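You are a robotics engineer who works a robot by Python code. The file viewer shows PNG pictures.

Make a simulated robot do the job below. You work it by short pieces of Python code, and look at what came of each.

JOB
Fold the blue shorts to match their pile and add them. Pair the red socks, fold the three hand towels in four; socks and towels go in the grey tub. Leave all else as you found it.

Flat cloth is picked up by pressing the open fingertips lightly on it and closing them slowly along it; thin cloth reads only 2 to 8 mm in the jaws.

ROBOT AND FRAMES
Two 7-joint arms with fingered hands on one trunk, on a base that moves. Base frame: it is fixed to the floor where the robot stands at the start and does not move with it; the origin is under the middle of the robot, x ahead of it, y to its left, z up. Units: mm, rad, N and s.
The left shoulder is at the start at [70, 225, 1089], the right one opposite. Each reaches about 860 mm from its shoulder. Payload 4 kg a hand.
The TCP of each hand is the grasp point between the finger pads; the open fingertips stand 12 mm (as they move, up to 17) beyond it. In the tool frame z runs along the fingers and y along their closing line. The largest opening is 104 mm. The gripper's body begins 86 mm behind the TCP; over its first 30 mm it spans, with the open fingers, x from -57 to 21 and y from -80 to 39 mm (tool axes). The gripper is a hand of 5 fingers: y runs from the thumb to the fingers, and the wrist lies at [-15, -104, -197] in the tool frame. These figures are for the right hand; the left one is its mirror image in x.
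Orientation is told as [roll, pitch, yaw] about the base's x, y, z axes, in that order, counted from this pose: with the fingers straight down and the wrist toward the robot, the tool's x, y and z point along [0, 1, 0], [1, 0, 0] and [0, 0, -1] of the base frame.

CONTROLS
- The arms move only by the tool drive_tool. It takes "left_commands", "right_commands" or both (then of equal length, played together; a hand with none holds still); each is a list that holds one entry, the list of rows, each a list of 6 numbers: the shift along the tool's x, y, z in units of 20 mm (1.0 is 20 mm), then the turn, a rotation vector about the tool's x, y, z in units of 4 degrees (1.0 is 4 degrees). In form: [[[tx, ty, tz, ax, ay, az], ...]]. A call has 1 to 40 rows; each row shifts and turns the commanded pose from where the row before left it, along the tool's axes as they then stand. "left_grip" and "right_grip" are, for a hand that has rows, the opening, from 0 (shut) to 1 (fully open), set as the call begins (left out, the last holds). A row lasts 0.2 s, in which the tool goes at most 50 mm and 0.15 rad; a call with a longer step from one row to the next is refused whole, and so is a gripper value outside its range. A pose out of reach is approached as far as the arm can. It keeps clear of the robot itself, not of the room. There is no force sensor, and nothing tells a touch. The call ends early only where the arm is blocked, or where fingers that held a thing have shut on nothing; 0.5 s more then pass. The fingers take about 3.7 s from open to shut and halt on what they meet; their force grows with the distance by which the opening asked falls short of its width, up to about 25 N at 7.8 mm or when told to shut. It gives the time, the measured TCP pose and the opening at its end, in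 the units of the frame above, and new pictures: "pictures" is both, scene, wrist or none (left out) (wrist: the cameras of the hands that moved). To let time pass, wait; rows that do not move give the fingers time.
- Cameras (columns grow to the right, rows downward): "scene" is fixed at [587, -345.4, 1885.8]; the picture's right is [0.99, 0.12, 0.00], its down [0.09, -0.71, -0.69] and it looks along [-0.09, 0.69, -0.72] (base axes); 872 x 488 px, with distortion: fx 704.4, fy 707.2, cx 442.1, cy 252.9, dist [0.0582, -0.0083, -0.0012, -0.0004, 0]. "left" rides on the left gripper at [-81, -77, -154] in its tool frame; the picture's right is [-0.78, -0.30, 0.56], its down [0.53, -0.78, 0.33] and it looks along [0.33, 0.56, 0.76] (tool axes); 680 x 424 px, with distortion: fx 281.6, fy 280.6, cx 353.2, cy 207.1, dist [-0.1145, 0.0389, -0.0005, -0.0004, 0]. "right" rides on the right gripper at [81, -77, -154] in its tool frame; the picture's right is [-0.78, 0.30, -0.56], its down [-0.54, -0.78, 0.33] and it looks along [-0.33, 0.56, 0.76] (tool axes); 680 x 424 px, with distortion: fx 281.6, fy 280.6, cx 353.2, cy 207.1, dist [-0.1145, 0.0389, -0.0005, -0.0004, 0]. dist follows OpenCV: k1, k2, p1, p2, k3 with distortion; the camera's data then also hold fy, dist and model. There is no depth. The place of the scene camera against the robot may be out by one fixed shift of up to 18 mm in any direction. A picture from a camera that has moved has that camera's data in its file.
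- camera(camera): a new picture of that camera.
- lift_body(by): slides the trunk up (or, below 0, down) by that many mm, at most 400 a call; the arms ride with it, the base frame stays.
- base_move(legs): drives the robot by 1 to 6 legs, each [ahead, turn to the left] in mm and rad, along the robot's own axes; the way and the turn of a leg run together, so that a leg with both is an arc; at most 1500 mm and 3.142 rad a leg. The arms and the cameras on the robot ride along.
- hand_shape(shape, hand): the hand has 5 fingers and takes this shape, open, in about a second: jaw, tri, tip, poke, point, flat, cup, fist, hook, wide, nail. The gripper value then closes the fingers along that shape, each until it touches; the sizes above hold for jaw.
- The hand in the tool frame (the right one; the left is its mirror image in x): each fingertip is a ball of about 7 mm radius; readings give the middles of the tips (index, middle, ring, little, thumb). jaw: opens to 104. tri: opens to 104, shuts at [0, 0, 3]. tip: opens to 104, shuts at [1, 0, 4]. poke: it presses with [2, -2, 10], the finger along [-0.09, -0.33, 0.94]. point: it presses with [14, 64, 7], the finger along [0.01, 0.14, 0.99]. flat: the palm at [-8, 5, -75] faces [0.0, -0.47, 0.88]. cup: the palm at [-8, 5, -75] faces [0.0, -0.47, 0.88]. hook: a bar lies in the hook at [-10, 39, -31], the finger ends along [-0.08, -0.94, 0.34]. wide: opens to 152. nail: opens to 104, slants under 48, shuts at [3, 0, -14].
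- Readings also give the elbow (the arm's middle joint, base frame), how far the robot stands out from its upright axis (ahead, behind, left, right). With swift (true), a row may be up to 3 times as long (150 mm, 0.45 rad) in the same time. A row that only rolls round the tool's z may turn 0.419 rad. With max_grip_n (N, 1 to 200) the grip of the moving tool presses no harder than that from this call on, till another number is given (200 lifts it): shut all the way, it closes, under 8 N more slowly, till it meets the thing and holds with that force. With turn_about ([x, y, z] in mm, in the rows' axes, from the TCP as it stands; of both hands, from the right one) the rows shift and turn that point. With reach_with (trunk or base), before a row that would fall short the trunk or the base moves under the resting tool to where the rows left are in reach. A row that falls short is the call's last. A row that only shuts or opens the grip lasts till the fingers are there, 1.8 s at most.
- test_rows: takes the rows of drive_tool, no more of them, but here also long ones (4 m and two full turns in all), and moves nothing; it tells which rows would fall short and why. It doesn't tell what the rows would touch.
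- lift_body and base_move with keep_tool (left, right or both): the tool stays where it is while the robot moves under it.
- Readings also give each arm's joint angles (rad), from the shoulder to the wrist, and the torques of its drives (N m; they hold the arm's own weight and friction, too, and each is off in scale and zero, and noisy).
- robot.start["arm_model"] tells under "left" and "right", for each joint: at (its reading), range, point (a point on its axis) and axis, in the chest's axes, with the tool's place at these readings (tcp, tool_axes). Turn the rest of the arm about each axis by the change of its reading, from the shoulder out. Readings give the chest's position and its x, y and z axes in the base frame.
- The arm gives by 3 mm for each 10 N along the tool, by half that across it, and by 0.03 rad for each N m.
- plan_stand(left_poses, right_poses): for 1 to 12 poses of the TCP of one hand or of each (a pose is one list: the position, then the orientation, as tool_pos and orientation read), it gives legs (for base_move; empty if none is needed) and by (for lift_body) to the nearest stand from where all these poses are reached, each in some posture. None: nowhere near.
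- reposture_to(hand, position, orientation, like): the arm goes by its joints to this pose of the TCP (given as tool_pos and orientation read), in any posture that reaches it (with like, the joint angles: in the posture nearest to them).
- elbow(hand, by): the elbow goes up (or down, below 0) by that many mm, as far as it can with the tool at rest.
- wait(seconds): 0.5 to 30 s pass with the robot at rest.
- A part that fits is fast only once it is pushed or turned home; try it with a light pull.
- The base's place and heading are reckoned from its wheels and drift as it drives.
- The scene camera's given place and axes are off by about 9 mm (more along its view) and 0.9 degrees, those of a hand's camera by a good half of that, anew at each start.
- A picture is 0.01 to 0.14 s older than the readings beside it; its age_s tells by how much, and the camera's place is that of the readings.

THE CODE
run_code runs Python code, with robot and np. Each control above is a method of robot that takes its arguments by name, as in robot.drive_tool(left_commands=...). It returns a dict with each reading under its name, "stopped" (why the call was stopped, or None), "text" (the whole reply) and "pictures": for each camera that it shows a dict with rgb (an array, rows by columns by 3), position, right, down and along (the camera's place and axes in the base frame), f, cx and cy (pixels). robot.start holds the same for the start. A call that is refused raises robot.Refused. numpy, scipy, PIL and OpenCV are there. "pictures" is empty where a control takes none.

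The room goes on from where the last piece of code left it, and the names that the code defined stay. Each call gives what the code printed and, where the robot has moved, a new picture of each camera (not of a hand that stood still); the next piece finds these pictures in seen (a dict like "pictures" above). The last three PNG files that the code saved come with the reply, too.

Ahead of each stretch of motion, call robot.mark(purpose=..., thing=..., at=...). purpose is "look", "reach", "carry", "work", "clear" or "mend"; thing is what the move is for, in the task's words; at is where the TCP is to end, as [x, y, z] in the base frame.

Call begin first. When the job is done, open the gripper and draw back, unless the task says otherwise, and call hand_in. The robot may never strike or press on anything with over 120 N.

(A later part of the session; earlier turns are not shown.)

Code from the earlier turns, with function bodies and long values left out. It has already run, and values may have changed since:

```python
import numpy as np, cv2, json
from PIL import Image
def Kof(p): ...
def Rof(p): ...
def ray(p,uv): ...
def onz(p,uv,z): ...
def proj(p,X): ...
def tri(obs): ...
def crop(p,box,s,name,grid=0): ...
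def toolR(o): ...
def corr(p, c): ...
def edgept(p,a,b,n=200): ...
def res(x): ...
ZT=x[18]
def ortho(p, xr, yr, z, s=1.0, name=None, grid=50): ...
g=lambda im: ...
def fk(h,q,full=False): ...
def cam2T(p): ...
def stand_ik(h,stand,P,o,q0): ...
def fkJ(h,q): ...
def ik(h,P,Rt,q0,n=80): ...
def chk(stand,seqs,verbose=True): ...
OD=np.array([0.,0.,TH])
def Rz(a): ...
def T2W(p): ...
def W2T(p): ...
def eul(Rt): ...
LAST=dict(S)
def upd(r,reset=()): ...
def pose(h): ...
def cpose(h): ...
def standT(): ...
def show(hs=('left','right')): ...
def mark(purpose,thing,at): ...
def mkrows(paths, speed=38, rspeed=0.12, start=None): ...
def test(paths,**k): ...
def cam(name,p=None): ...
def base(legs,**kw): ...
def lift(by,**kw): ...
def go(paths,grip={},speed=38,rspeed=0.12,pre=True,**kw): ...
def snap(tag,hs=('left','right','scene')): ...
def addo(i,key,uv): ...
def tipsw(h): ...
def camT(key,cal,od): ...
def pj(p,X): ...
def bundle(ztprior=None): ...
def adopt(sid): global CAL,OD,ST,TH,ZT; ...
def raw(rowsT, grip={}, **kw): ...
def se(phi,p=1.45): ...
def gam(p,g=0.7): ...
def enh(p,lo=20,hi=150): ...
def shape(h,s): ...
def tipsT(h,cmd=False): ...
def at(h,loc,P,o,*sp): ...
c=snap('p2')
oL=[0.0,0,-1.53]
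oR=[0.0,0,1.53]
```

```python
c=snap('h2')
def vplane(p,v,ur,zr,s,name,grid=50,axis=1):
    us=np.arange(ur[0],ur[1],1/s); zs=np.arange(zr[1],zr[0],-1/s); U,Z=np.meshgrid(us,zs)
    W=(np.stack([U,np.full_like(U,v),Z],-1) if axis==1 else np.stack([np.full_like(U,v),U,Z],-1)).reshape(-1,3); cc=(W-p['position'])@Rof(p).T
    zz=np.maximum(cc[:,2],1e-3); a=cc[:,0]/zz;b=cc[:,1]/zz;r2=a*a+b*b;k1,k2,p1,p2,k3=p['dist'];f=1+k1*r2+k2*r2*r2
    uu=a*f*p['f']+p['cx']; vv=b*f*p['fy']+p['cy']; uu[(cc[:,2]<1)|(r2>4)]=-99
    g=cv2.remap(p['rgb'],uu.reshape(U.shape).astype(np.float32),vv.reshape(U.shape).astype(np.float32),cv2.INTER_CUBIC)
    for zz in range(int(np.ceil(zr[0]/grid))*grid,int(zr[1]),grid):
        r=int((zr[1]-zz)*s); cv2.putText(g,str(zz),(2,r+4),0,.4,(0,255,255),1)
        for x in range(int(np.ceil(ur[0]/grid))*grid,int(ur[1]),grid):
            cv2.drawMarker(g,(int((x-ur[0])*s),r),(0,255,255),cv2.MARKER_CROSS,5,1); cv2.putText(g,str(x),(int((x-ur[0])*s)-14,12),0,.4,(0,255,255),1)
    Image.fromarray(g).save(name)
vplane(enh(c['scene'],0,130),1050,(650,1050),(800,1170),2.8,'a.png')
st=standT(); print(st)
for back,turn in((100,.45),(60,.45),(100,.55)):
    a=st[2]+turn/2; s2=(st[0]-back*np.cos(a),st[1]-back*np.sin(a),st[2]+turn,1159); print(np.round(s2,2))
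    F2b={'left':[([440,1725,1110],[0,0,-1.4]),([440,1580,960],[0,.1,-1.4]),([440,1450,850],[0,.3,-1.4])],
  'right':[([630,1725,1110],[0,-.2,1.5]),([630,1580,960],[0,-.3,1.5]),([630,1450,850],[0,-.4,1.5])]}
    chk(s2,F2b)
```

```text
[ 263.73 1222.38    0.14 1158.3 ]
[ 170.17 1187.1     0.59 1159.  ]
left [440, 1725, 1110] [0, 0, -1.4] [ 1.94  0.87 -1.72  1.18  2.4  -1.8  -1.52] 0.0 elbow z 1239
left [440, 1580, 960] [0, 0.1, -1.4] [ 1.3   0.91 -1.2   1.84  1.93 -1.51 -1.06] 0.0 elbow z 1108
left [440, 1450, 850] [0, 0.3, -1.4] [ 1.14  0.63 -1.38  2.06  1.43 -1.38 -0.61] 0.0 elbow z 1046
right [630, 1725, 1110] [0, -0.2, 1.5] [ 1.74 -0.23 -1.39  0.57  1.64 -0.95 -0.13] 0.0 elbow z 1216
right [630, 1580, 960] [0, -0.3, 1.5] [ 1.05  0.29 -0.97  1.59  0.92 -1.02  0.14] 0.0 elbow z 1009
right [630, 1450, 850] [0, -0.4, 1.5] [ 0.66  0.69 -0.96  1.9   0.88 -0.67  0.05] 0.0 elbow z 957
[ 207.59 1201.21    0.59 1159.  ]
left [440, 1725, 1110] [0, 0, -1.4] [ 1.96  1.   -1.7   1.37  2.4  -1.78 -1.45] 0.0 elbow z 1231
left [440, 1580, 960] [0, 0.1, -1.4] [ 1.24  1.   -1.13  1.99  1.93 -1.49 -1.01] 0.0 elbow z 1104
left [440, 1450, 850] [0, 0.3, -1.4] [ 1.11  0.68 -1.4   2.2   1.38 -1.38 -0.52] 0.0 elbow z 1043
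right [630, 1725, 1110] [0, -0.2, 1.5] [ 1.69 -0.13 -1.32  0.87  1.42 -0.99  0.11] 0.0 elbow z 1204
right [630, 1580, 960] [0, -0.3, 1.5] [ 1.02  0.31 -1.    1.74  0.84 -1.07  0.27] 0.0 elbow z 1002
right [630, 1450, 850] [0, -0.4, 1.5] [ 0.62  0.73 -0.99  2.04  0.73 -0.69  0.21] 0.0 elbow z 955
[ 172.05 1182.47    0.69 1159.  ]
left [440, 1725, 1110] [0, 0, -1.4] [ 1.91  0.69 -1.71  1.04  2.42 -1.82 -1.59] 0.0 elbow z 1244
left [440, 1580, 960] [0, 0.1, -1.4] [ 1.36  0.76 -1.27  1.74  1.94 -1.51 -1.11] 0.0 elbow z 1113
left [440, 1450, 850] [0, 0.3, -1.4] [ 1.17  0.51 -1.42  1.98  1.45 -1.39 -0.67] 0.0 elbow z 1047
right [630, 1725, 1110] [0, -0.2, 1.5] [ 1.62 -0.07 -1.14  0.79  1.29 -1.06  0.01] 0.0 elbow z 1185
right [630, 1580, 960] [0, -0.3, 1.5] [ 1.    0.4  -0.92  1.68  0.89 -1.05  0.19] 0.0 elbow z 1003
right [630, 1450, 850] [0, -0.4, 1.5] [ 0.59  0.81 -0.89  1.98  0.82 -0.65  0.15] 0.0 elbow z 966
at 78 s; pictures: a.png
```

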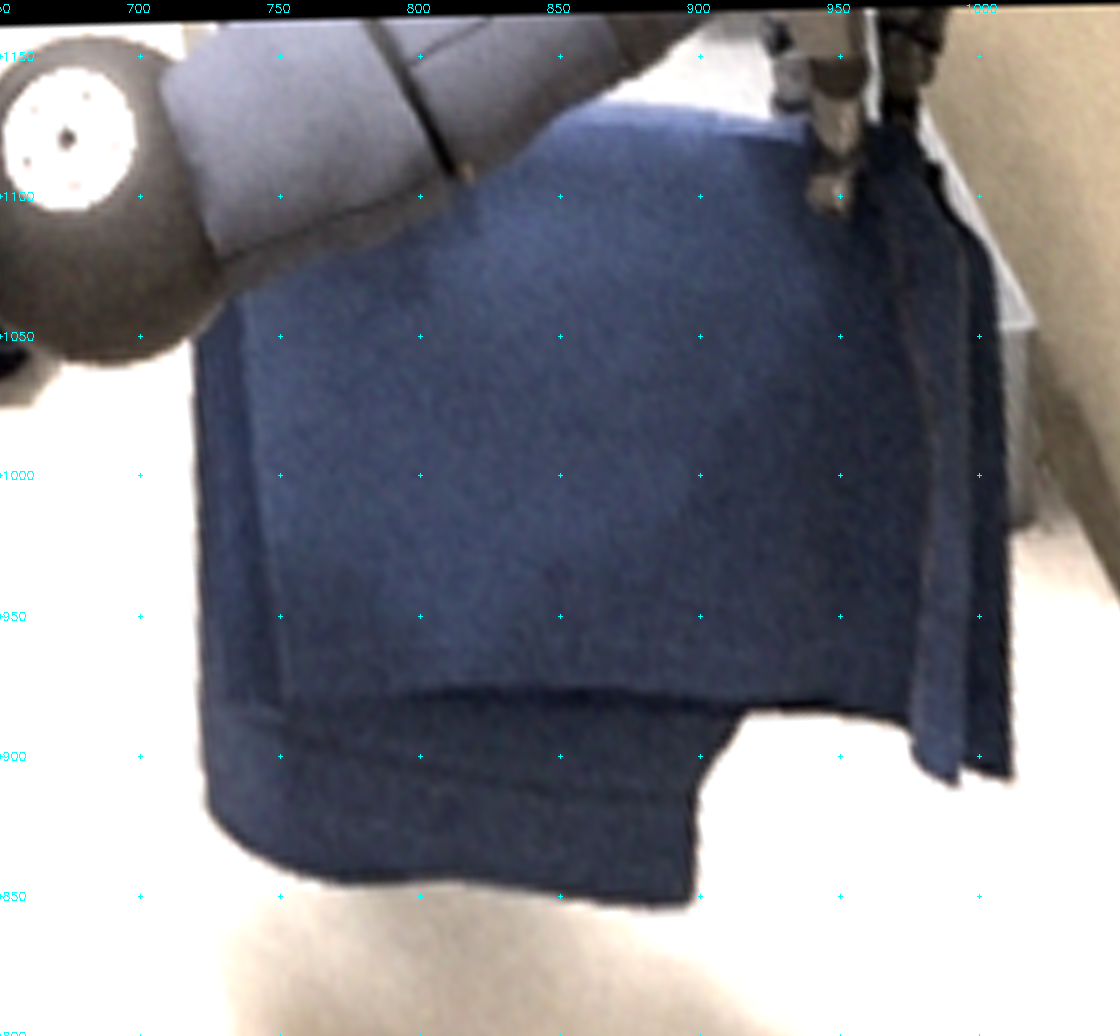

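```python
mark('carry','blue shorts',[626,1722,1110])
go({'left':[([570,1150,1135],[0,0,-1.5])],'right':[([758,1150,1135],[0,0,1.5])]},speed=30)
base([[-70,0.47]]); show()
test({'left':[([450,1500,1135],[0,0,-1.4]),([438,1722,1115],[0,0,-1.45])],'right':[([636,1530,1135],[0,-.1,1.6]),([626,1722,1115],[0,-.2,1.53])]},speed=30)
```

```text
left at [ 503.2 1265.5 1135.6] [-0.    0.   -1.05] cmd [ 503.2 1265.5 1135.6] open 0.0 q [ 2.06  0.27 -1.45  1.98  2.03 -0.96  0.13] elbow [ 326. 1640. 1314.]
right at [ 673.1 1347.5 1136.2] [-0.   -0.    1.95] cmd [ 673.1 1347.5 1136.2] open 0.2 q [ 1.42  0.73 -0.77  1.76  1.8  -1.66 -0.29] elbow [ 706. 1018. 1133.]
stand [ 193.91 1202.47    0.59 1158.3 ] t 82.5 stopped None
every row is in reach
left fingertips at the last pose, as now bent (base frame): [[359.0, 1751.0, 1111.0], [374.0, 1753.0, 1110.0], [393.0, 1758.0, 1114.0], [408.0, 1760.0, 1127.0], [363.0, 1771.0, 1112.0]]
right fingertips at the last pose, as now bent (base frame): [[546.0, 1769.0, 1111.0], [564.0, 1769.0, 1112.0], [581.0, 1765.0, 1114.0], [596.0, 1802.0, 1135.0], [551.0, 1749.0, 1109.0]]
at 83 s; pictures: scene, right, left
```

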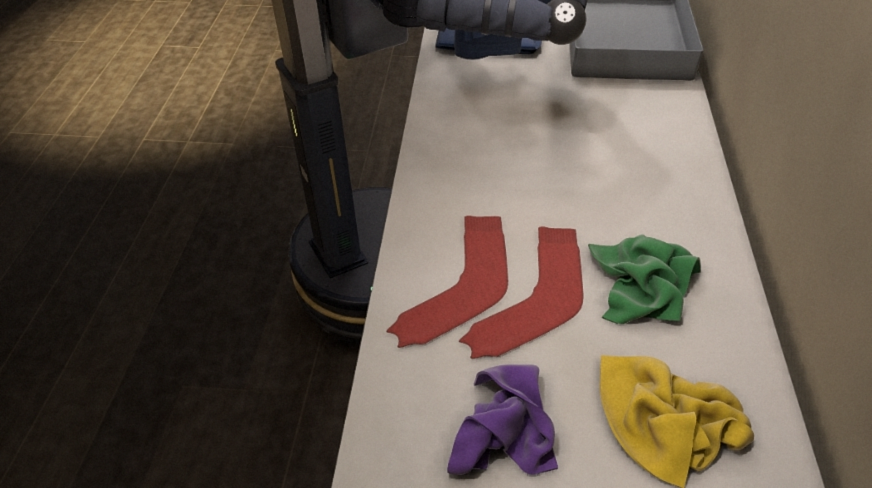

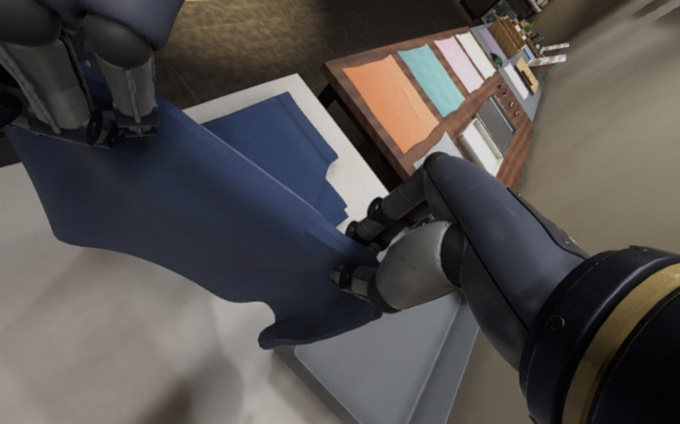

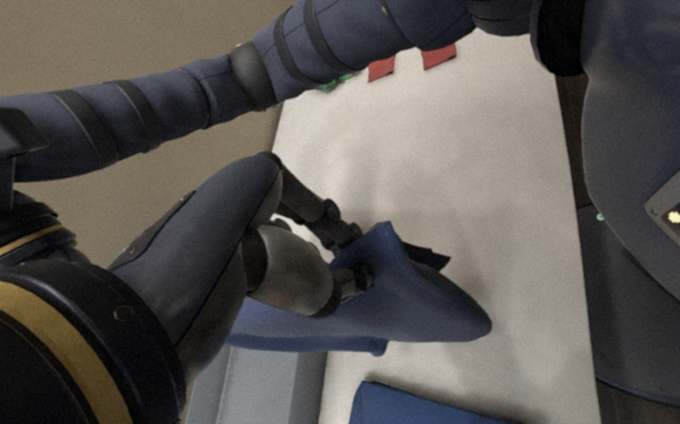

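```python
c=snap('h3'); crop(c['right'],(230,50,390,240),5,'a.png',10)
for nm,X in(('table corner',[348.2,1797.3,798]),('waist near',[398.8,1713.2,813.2]),('waist far',[587.9,1705.2,824.4]),('hem1',[690.1,1637.2,819]),('hem2',[709,1624.6,815.2])): print(nm,pj(c['right'],np.array(X)))
print(onz(c['right'],(297.5,73),798),onz(c['right'],(288,91),813),onz(c['right'],(338.5,157),824))
print(onz(c['left'],(364,380),827),onz(c['left'],(455,57),801),onz(c['left'],(423,69),801))
```

```text
table corner [297.17  73.63]
waist near [288.76  93.82]
waist far [338.85 156.74]
hem1 [348.07 207.12]
hem2 [349.15 217.38]
[ 346.79 1799.88  798.  ] [ 391.52 1717.22  813.  ] [ 587.87 1704.21  824.  ]
[ 671.47 1432.34  827.  ] [525.77 756.44 801.  ] [602.99 759.02 801.  ]
at 86 s; pictures: a.png
```

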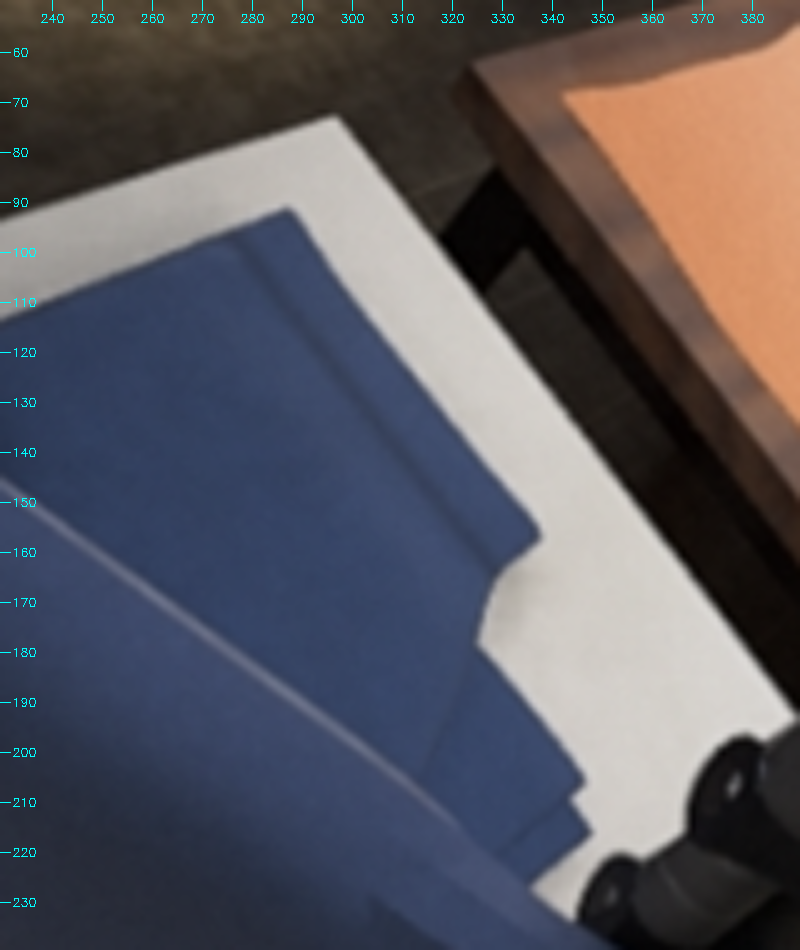

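```python
mark('carry','blue shorts',[626,1455,848])
go({'left':[([450,1500,1135],[0,0,-1.4]),([438,1700,1125],[0,0,-1.45]),([438,1735,1103],[0,0,-1.5],15),([438,1715,1080],[0,0,-1.5],15),([438,1585,958],[0,.1,-1.5],20),([438,1480,865],[0,.3,-1.5],18),([438,1456,849],[0,.35,-1.5],10)],
    'right':[([636,1530,1135],[0,-.1,1.6]),([626,1700,1125],[0,-.2,1.53]),([626,1735,1103],[0,-.25,1.53],15),([626,1715,1080],[0,-.25,1.53],15),([626,1585,958],[0,-.3,1.53],20),([626,1480,865],[0,-.35,1.53],18),([626,1456,849],[0,-.35,1.53],10)]},speed=30)
show()
```

```text
left at [ 437.8 1456.7  850.5] [ 0.01  0.36 -1.5 ] cmd [ 438. 1456.  849.] open 0.0 q [ 1.36  0.63 -1.65  2.15  1.47 -1.25 -0.58] elbow [ 254. 1726. 1100.]
right at [ 625.  1457.8  853.1] [-0.   -0.36  1.54] cmd [ 626. 1456.  849.] open 0.0 q [ 1.1   0.8  -1.52  1.99  0.68 -0.49  0.56] elbow [ 682.  986. 1049.]
stand [ 193.91 1202.47    0.59 1158.8 ] t 94.1 stopped None
at 94 s; pictures: scene, right, left
```

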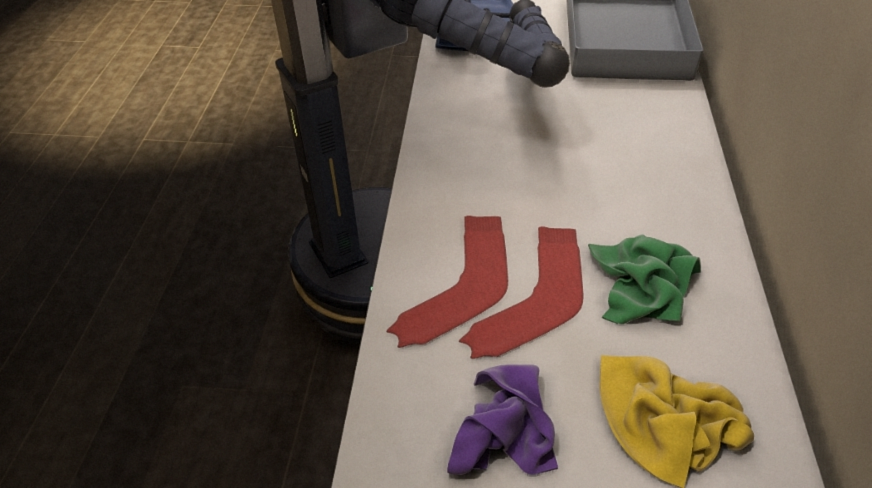

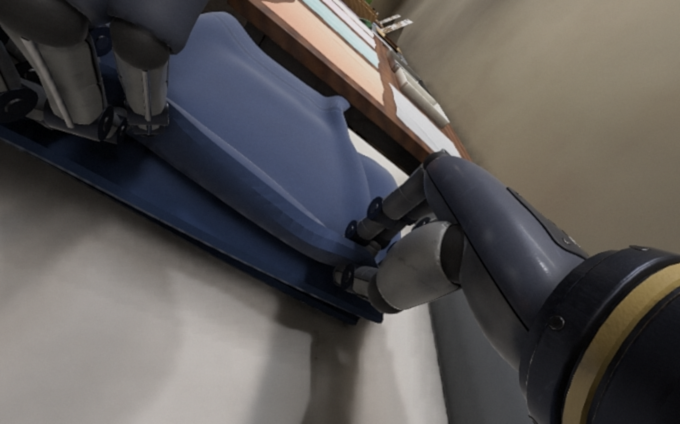

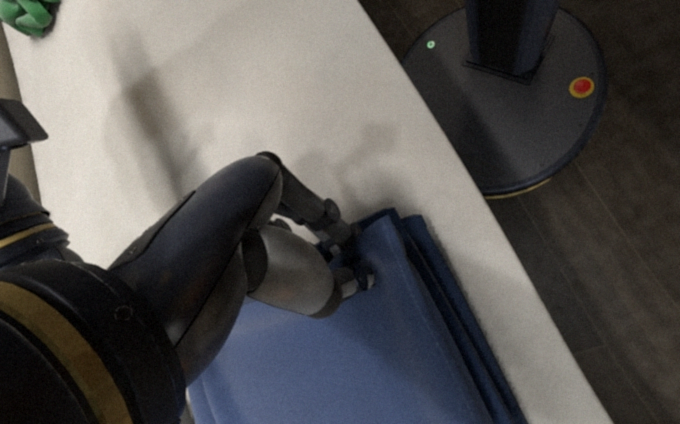

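```python
mark('clear','blue shorts',[660,1330,1000])
go({'left':[([438,1452,856],None,1.2),([438,1442,875],None,8),([450,1440,960],[0,.1,-1.3],30),([480,1440,1020],[0,0,-0.8],35)],
    'right':[([626,1452,858],None,1.2),([626,1442,875],None,8),([640,1400,960],[0,-.15,1.4],30),([680,1330,1020],[0,0,1.1],35)]},grip={'left':48,'right':48})
show()
c=snap('d1')
ortho(enh(c['right'],0,200),(340,780),(1350,1800),840,2.4,'a.png',25)
crop(enh(c['scene'],0,200),(420,0,580,80),8,'b.png')
```

```text
left at [ 480.  1439.4 1020.3] [ 0.  -0.  -0.8] cmd [ 480. 1440. 1020.] open 48.3 q [ 1.57  0.8  -1.36  2.26  1.65 -1.09  0.09] elbow [ 207. 1747. 1164.]
right at [ 679.6 1329.7 1020.1] [ 0.  -0.   1.1] cmd [ 680. 1330. 1020.] open 48.8 q [ 1.61  1.04 -1.41  2.2   1.3  -1.2   0.71] elbow [ 682.  924. 1171.]
stand [ 193.91 1202.47    0.59 1159.8 ] t 99.4 stopped None
at 99 s; pictures: scene, right, left, a.png, b.png
```

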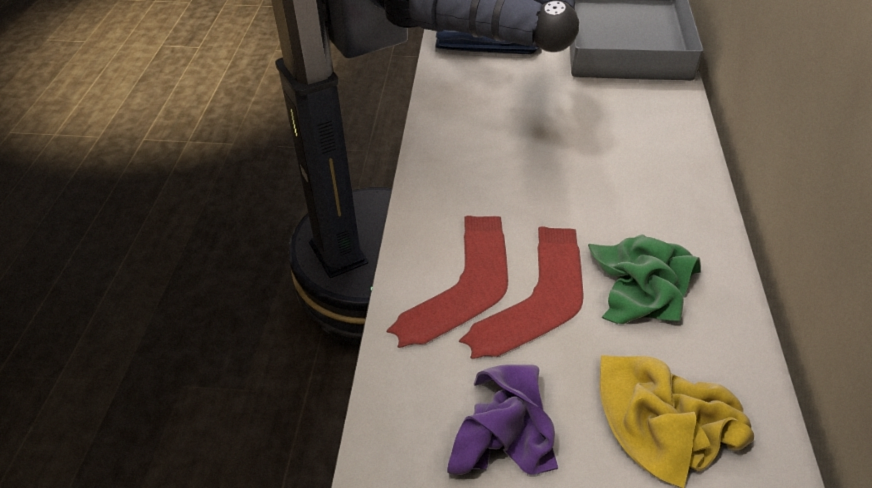

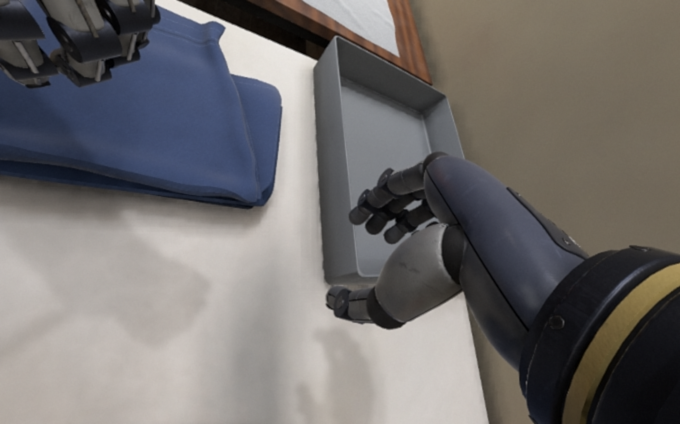

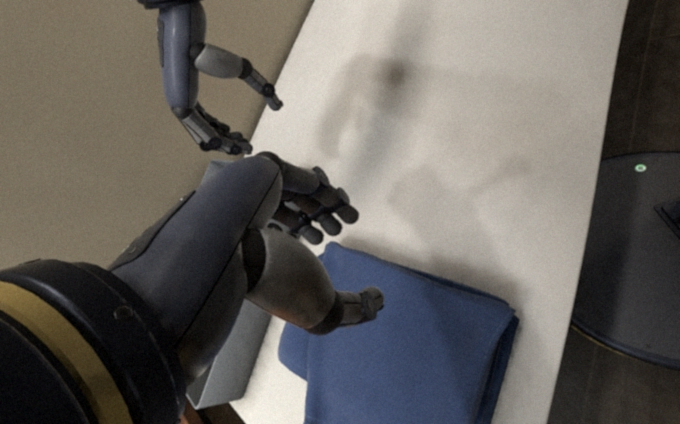

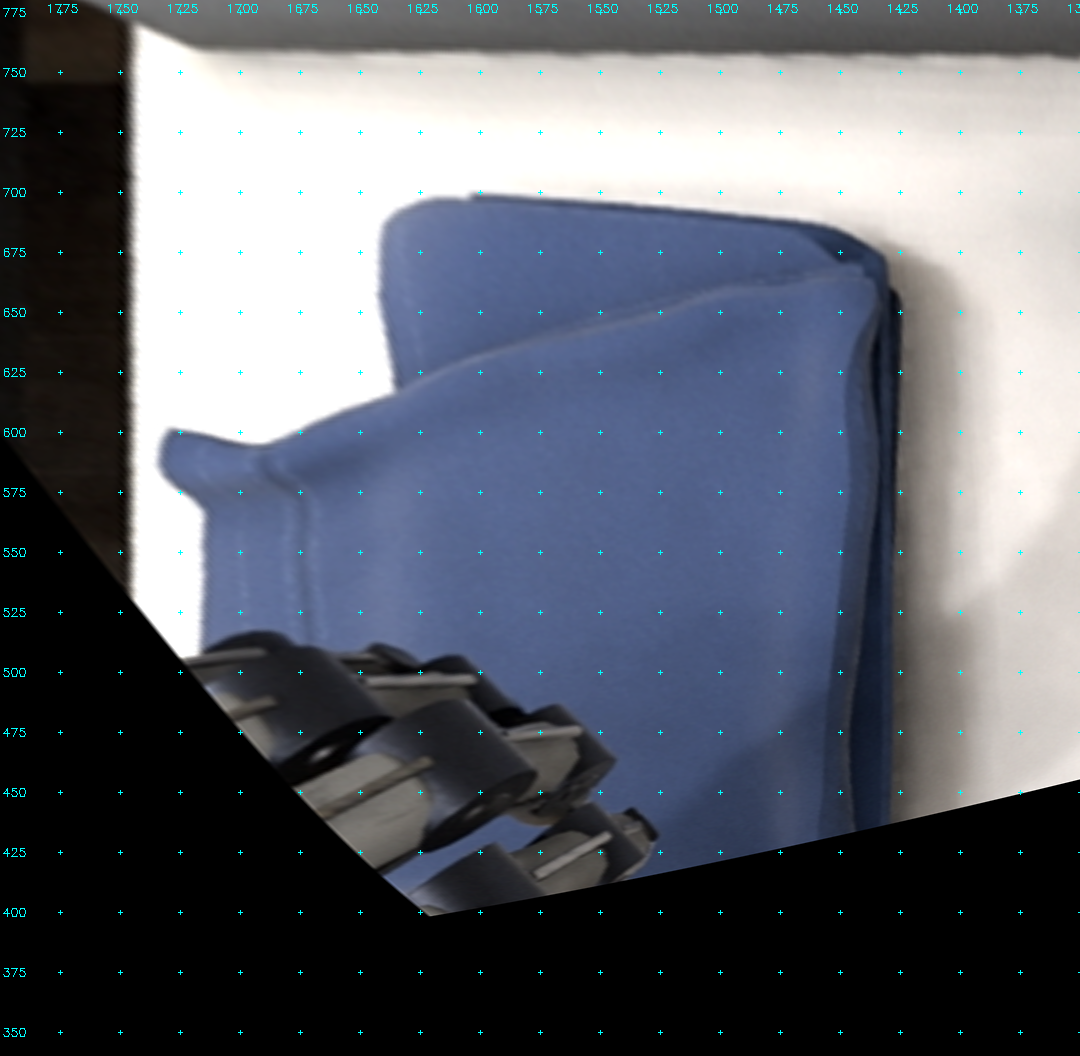

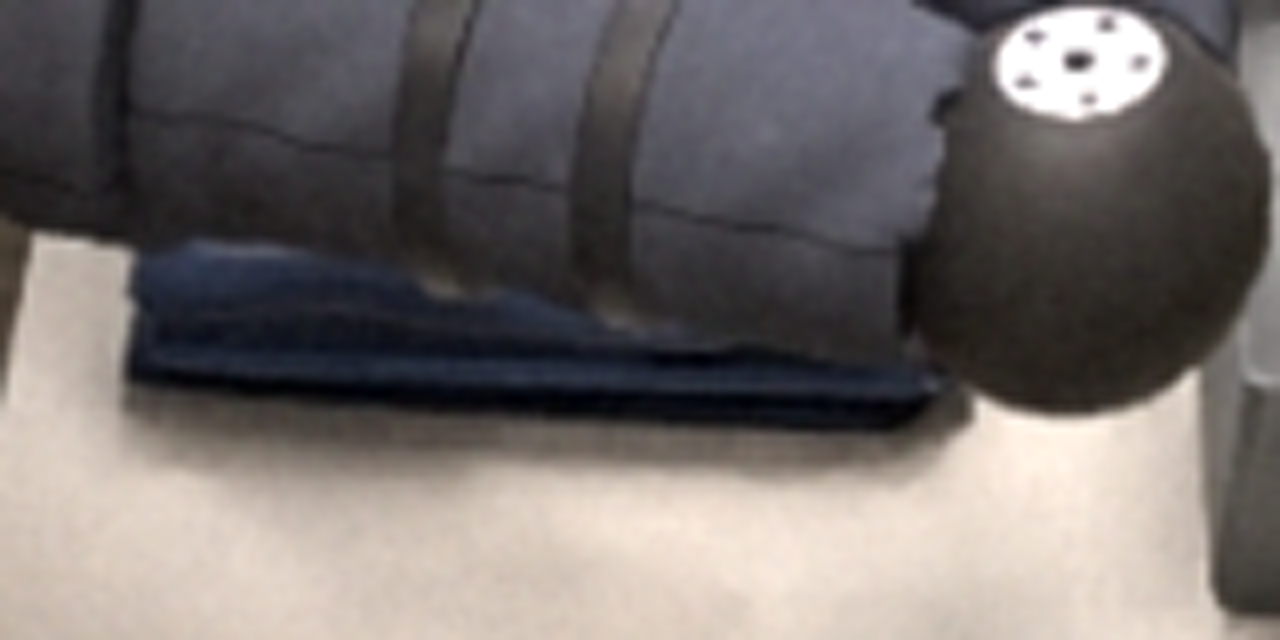

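```python
mark('reach','red socks',[708,712,1020])
base([[0,-2.2],[200,0],[160,1.11]])
show()
c=snap('k0')
ortho(c['scene'],(340,1100),(130,850),ZT+3,1.6,'a.png',50)
ortho(c['right'],(340,1100),(130,850),ZT+3,1.6,'b.png',50)
ortho(c['left'],(340,1100),(130,850),ZT+3,1.6,'c.png',50);
```

```text
left at [ 607.9  726.5 1019.6] [ 0.   -0.   -1.88] cmd [ 607.9  726.5 1019.6] open 48.3 q [ 1.57  0.8  -1.36  2.25  1.65 -1.09  0.08] elbow [ 748. 1112. 1164.]
right at [ 605.6  498.4 1019.9] [0.   0.   0.02] cmd [ 605.6  498.4 1019.9] open 48.8 q [ 1.61  1.04 -1.41  2.2   1.3  -1.2   0.7 ] elbow [ 250.  304. 1170.]
stand [ 261.52  861.48   -0.49 1159.8 ] t 109.4 stopped None
at 109 s; pictures: scene, right, left, a.png, b.png, c.png
```

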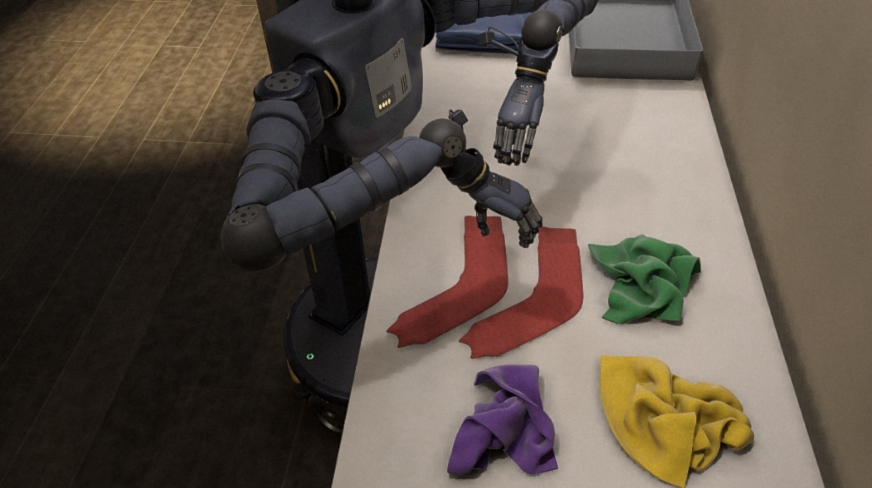

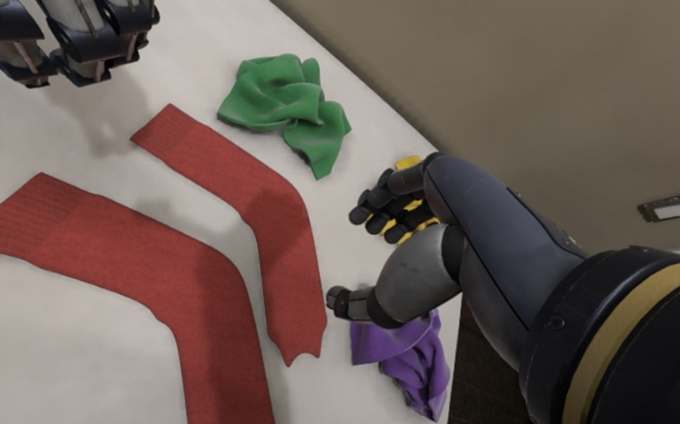

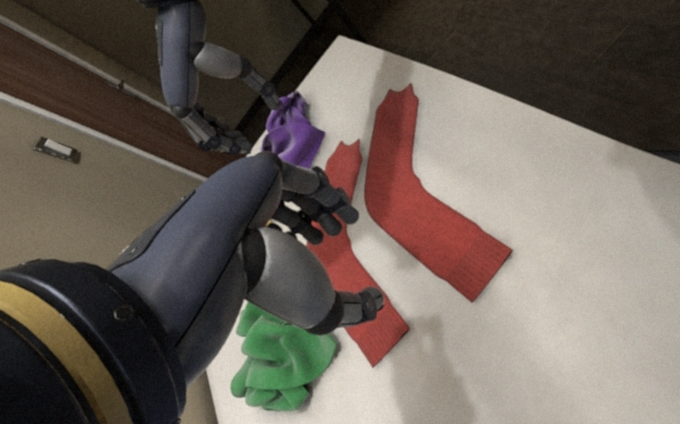

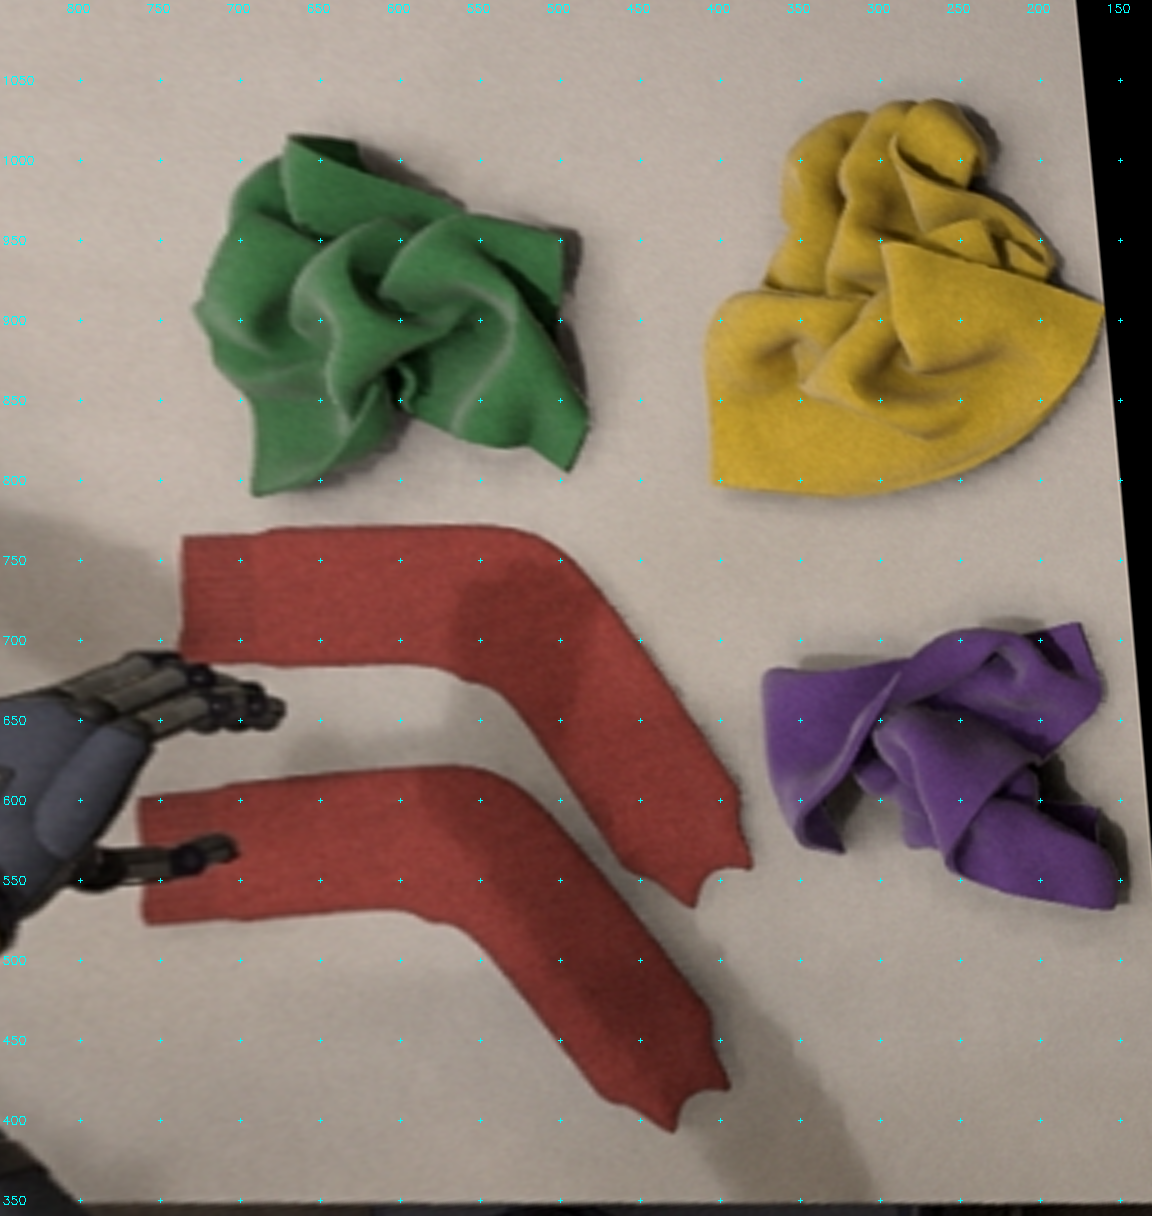

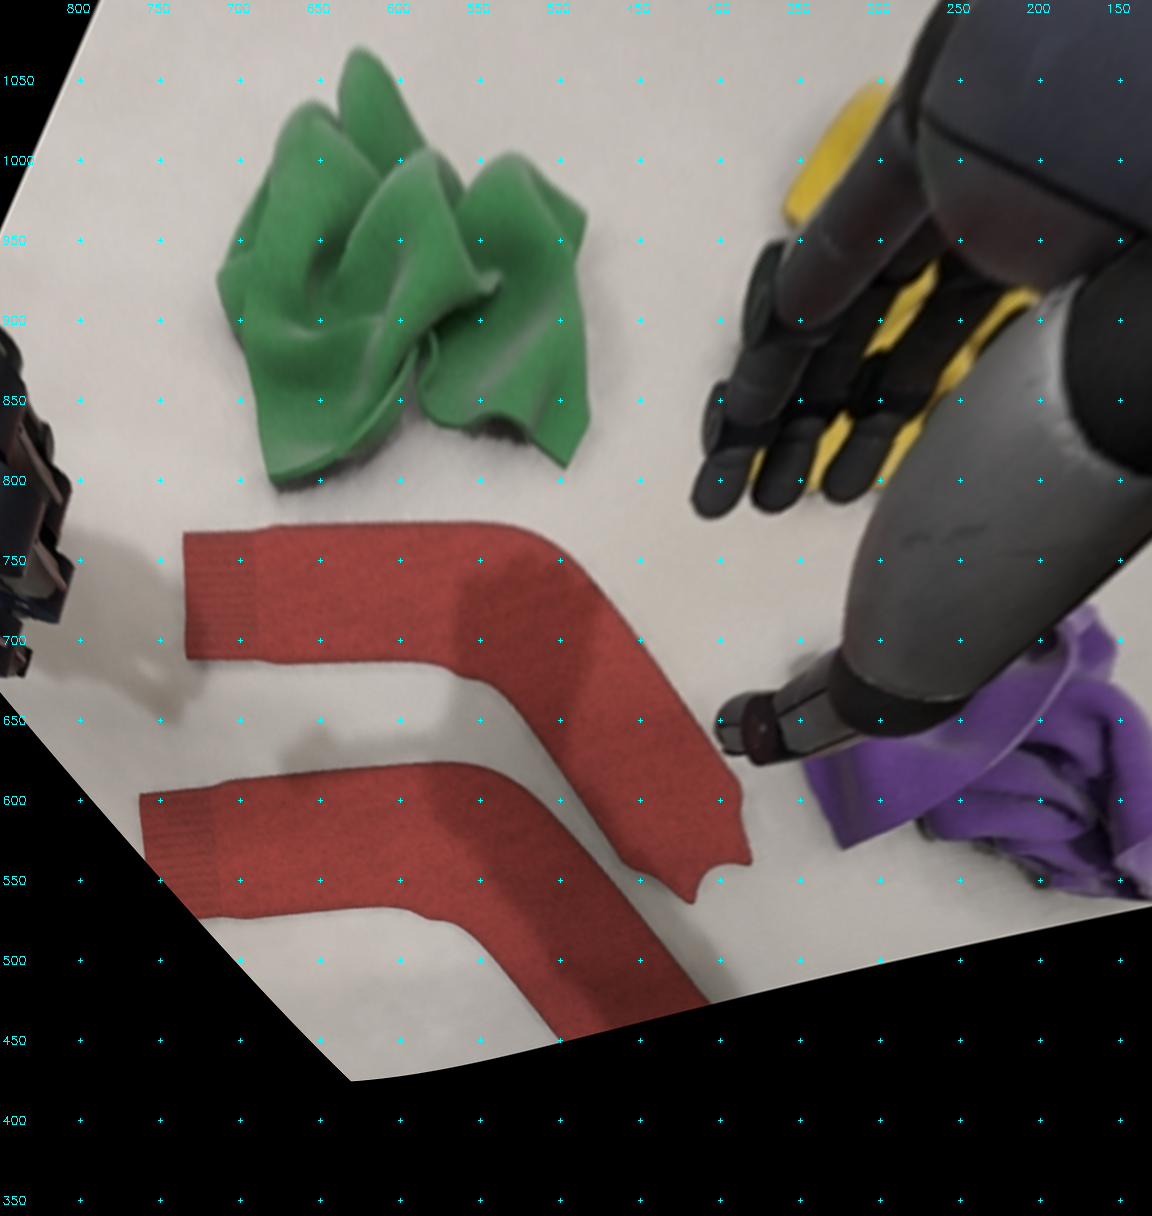

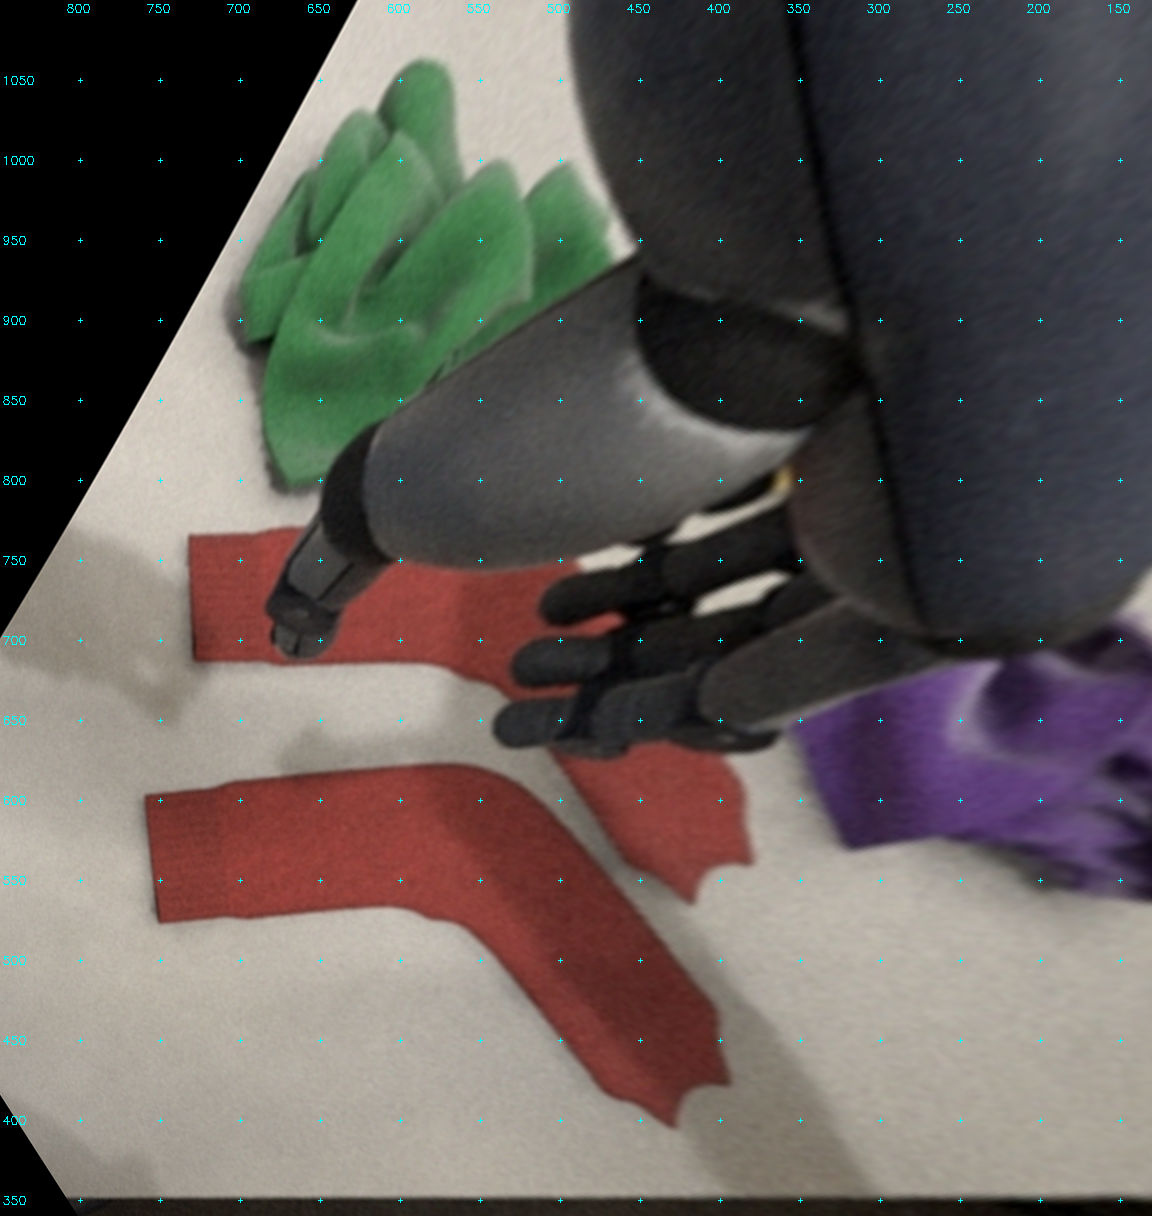

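```python
def shiftOD(du,dv,dth=0,about=(0,0)):
    # hand cameras read a fixed point (du,dv) off the map
    global OD
    a=np.r_[about,0]; W=T2W(a+[du,dv,0]); OD=OD.copy(); OD[2]+=dth; OD[:2]=(W-Rz(OD[2])@a)[:2]
shiftOD(1.5,-1.5)
Bp=np.array([[533.5,417],[557.5,380],[764.5,735],[687,735.5]]); Ap=np.array([[393,430],[420,394],[601,763],[523,757]])
def rigid(B,A):
    b,a=B.mean(0),A.mean(0); Hm=(B-b).T@(A-a); th=np.arctan2(Hm[0,1]-Hm[1,0],Hm[0,0]+Hm[1,1]); R2=Rz(th)[:2,:2]; return th,(lambda p:R2@(np.array(p[:2])-b)+a)
thBA,BA=rigid(Bp,Ap); print(thBA,[BA(p)-a for p,a in zip(Bp,Ap)])
gL=np.array([711,708]); gR=np.array([572,430]); tL,tR=BA(gL),BA(gR); print(tL,tR)
mark('reach','red socks',[*gL,810])
lift(60)
oS=[0,0,-0.5]
go({'left':[([690,715,960],[0,0,-0.9]),([*gL,860],oS),([*gL,825],None,20),([*gL,809.5],None,7)],
    'right':[([590,450,960],[0,0,-0.3]),([*gR,860],oS),([*gR,825],None,20),([*gR,809.5],None,7)]},grip={'left':34,'right':34})
show()
raw({'left':[[0,0,0]]*7,'right':[[0,0,0]]*7},grip={'left':0,'right':0})
show(); print(LAST['left_fingertips'],LAST['right_fingertips'])
```

```text
0.07145860393222069 [array([ 0.09, -0.78]), array([-0.33,  0.02]), array([-0.21, -0.1 ]), array([0.45, 0.86])]
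[549.36 732.15] [430.56 444.93]
left at [712.1 707.8 813.7] [ 0.   -0.01 -0.5 ] cmd [711.  708.  809.5] open 32.9 q [ 1.06  0.57 -1.69  1.96  0.35 -1.36  1.59] elbow [ 723. 1058. 1077.]
right at [572.7 429.6 812.8] [-0.   -0.01 -0.5 ] cmd [572.  430.  809.5] open 34.5 q [ 1.04  1.04 -1.66  2.03  0.37 -1.01  1.43] elbow [ 228.  318. 1125.]
stand [ 260.03  863.08   -0.49 1219.8 ] t 114.5 stopped None
left at [712.5 708.  814. ] [ 0.   -0.01 -0.5 ] cmd [711.  708.  809.5] open 0.0 q [ 1.06  0.57 -1.69  1.96  0.35 -1.36  1.59] elbow [ 723. 1058. 1077.]
right at [572.9 430.1 813.2] [ 0.   -0.01 -0.5 ] cmd [572.  430.  809.5] open 0.0 q [ 1.04  1.04 -1.66  2.03  0.37 -1.01  1.42] elbow [ 227.  318. 1125.]
stand [ 260.02  862.98   -0.49 1219.7 ] t 117.7 stopped None
[[-7.1, 4.5, 5.1], [9.9, 4.7, 4.3], [27.3, 0.3, 0.0], [42.9, 2.5, -12.0], [0.1, -9.8, 4.1]] [[7.3, 3.8, 5.7], [-10.5, 2.0, 3.1], [-27.5, 0.5, 1.0], [-42.1, 2.8, -11.5], [-0.5, -8.2, 3.7]]
at 118 s; pictures: scene, right, left
```

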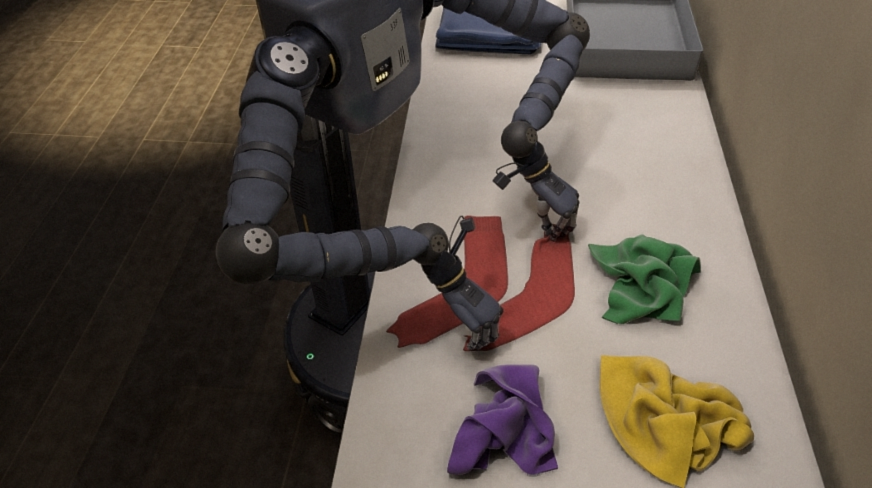

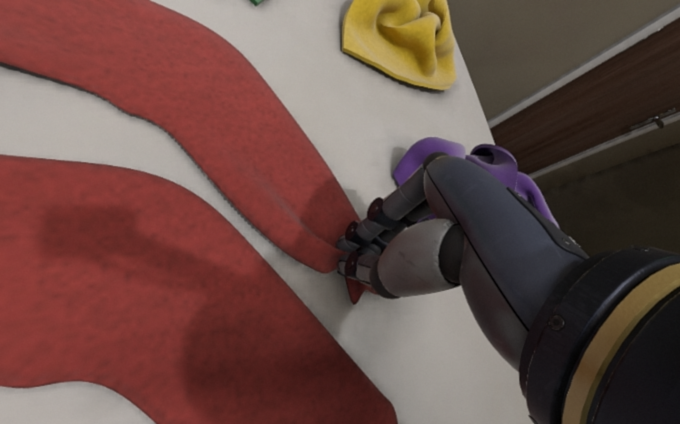

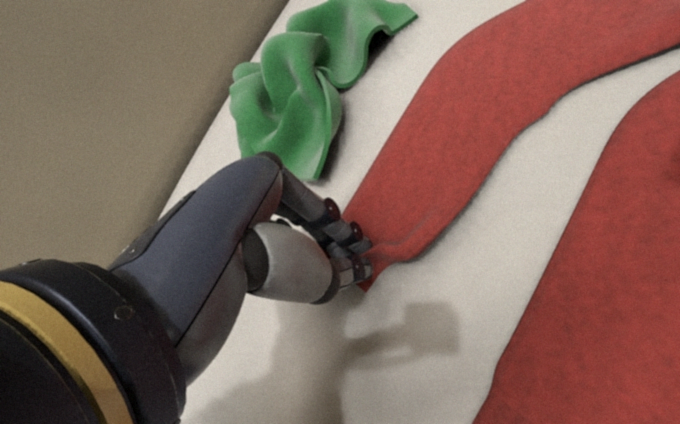

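```python
n=np.array([np.cos(-0.39),np.sin(-0.39)]); oS2=[0,0,-0.5+thBA]
mark('carry','red socks',[*(tL+130*n),960])
go({'left':[([*gL,850],None,14),([*(tL+130*n),960],oS2,22)],'right':[([*gR,850],None,14),([*(tR+130*n),960],oS2,22)]})
show()
```

```text
left at [669.7 683.2 961. ] [ 0.01  0.   -0.43] cmd [669.6 682.7 960. ] open 0.0 q [ 1.28  0.44 -1.5   2.17  0.67 -1.77  1.66] elbow [ 744. 1003. 1131.]
right at [551.1 395.8 961.2] [ 0.   -0.   -0.44] cmd [550.8 395.5 960. ] open 0.0 q [ 1.35  1.29 -1.55  2.23  0.85 -1.08  1.06] elbow [ 164.  309. 1196.]
stand [ 260.03  863.08   -0.49 1219.2 ] t 120.2 stopped None
at 120 s; pictures: scene, right, left
```

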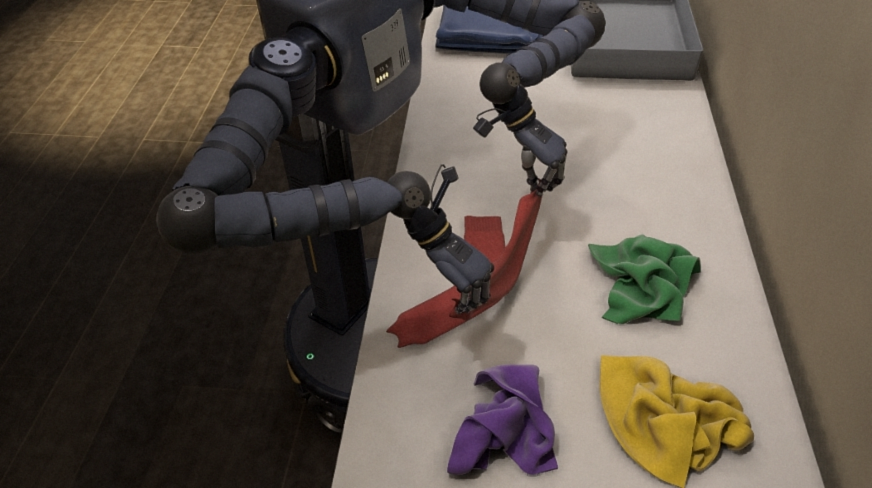

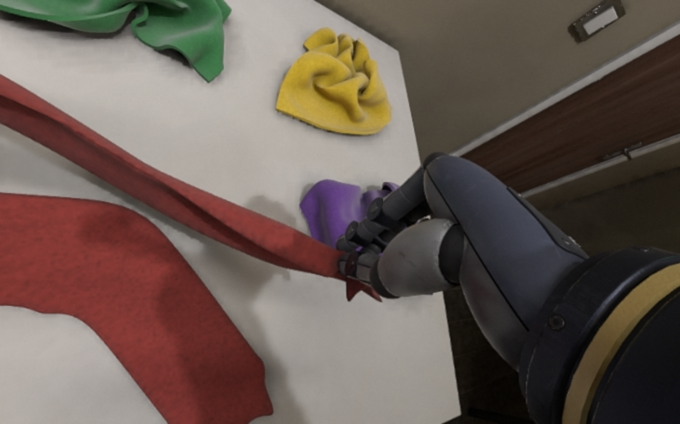

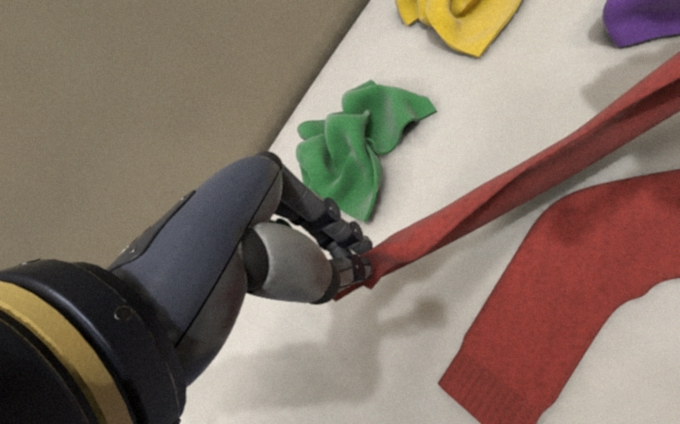

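```python
mark('carry','red socks',[*tL,818])
go({'left':[([*(tL+112*n),935],None,14),([*(tL+20*n),836],None,18),([*tL,817.5],None,8)],'right':[([*(tR+112*n),935],None,14),([*(tR+20*n),836],None,18),([*tR,817.5],None,8)]})
show()
```

```text
left at [550.5 731.7 818.5] [ 0.01  0.   -0.43] cmd [549.4 732.1 817.5] open 0.0 q [ 0.96  0.34 -1.87  2.22  0.22 -1.84  1.96] elbow [ 695.  992. 1032.]
right at [431.1 445.2 818. ] [ 0.   -0.   -0.43] cmd [430.6 444.9 817.5] open 0.0 q [ 0.89  1.42 -1.77  2.35  0.06 -0.89  1.51] elbow [ 109.  324. 1174.]
stand [ 260.02  862.98   -0.49 1220.  ] t 123.7 stopped None
at 124 s; pictures: scene, right, left
```

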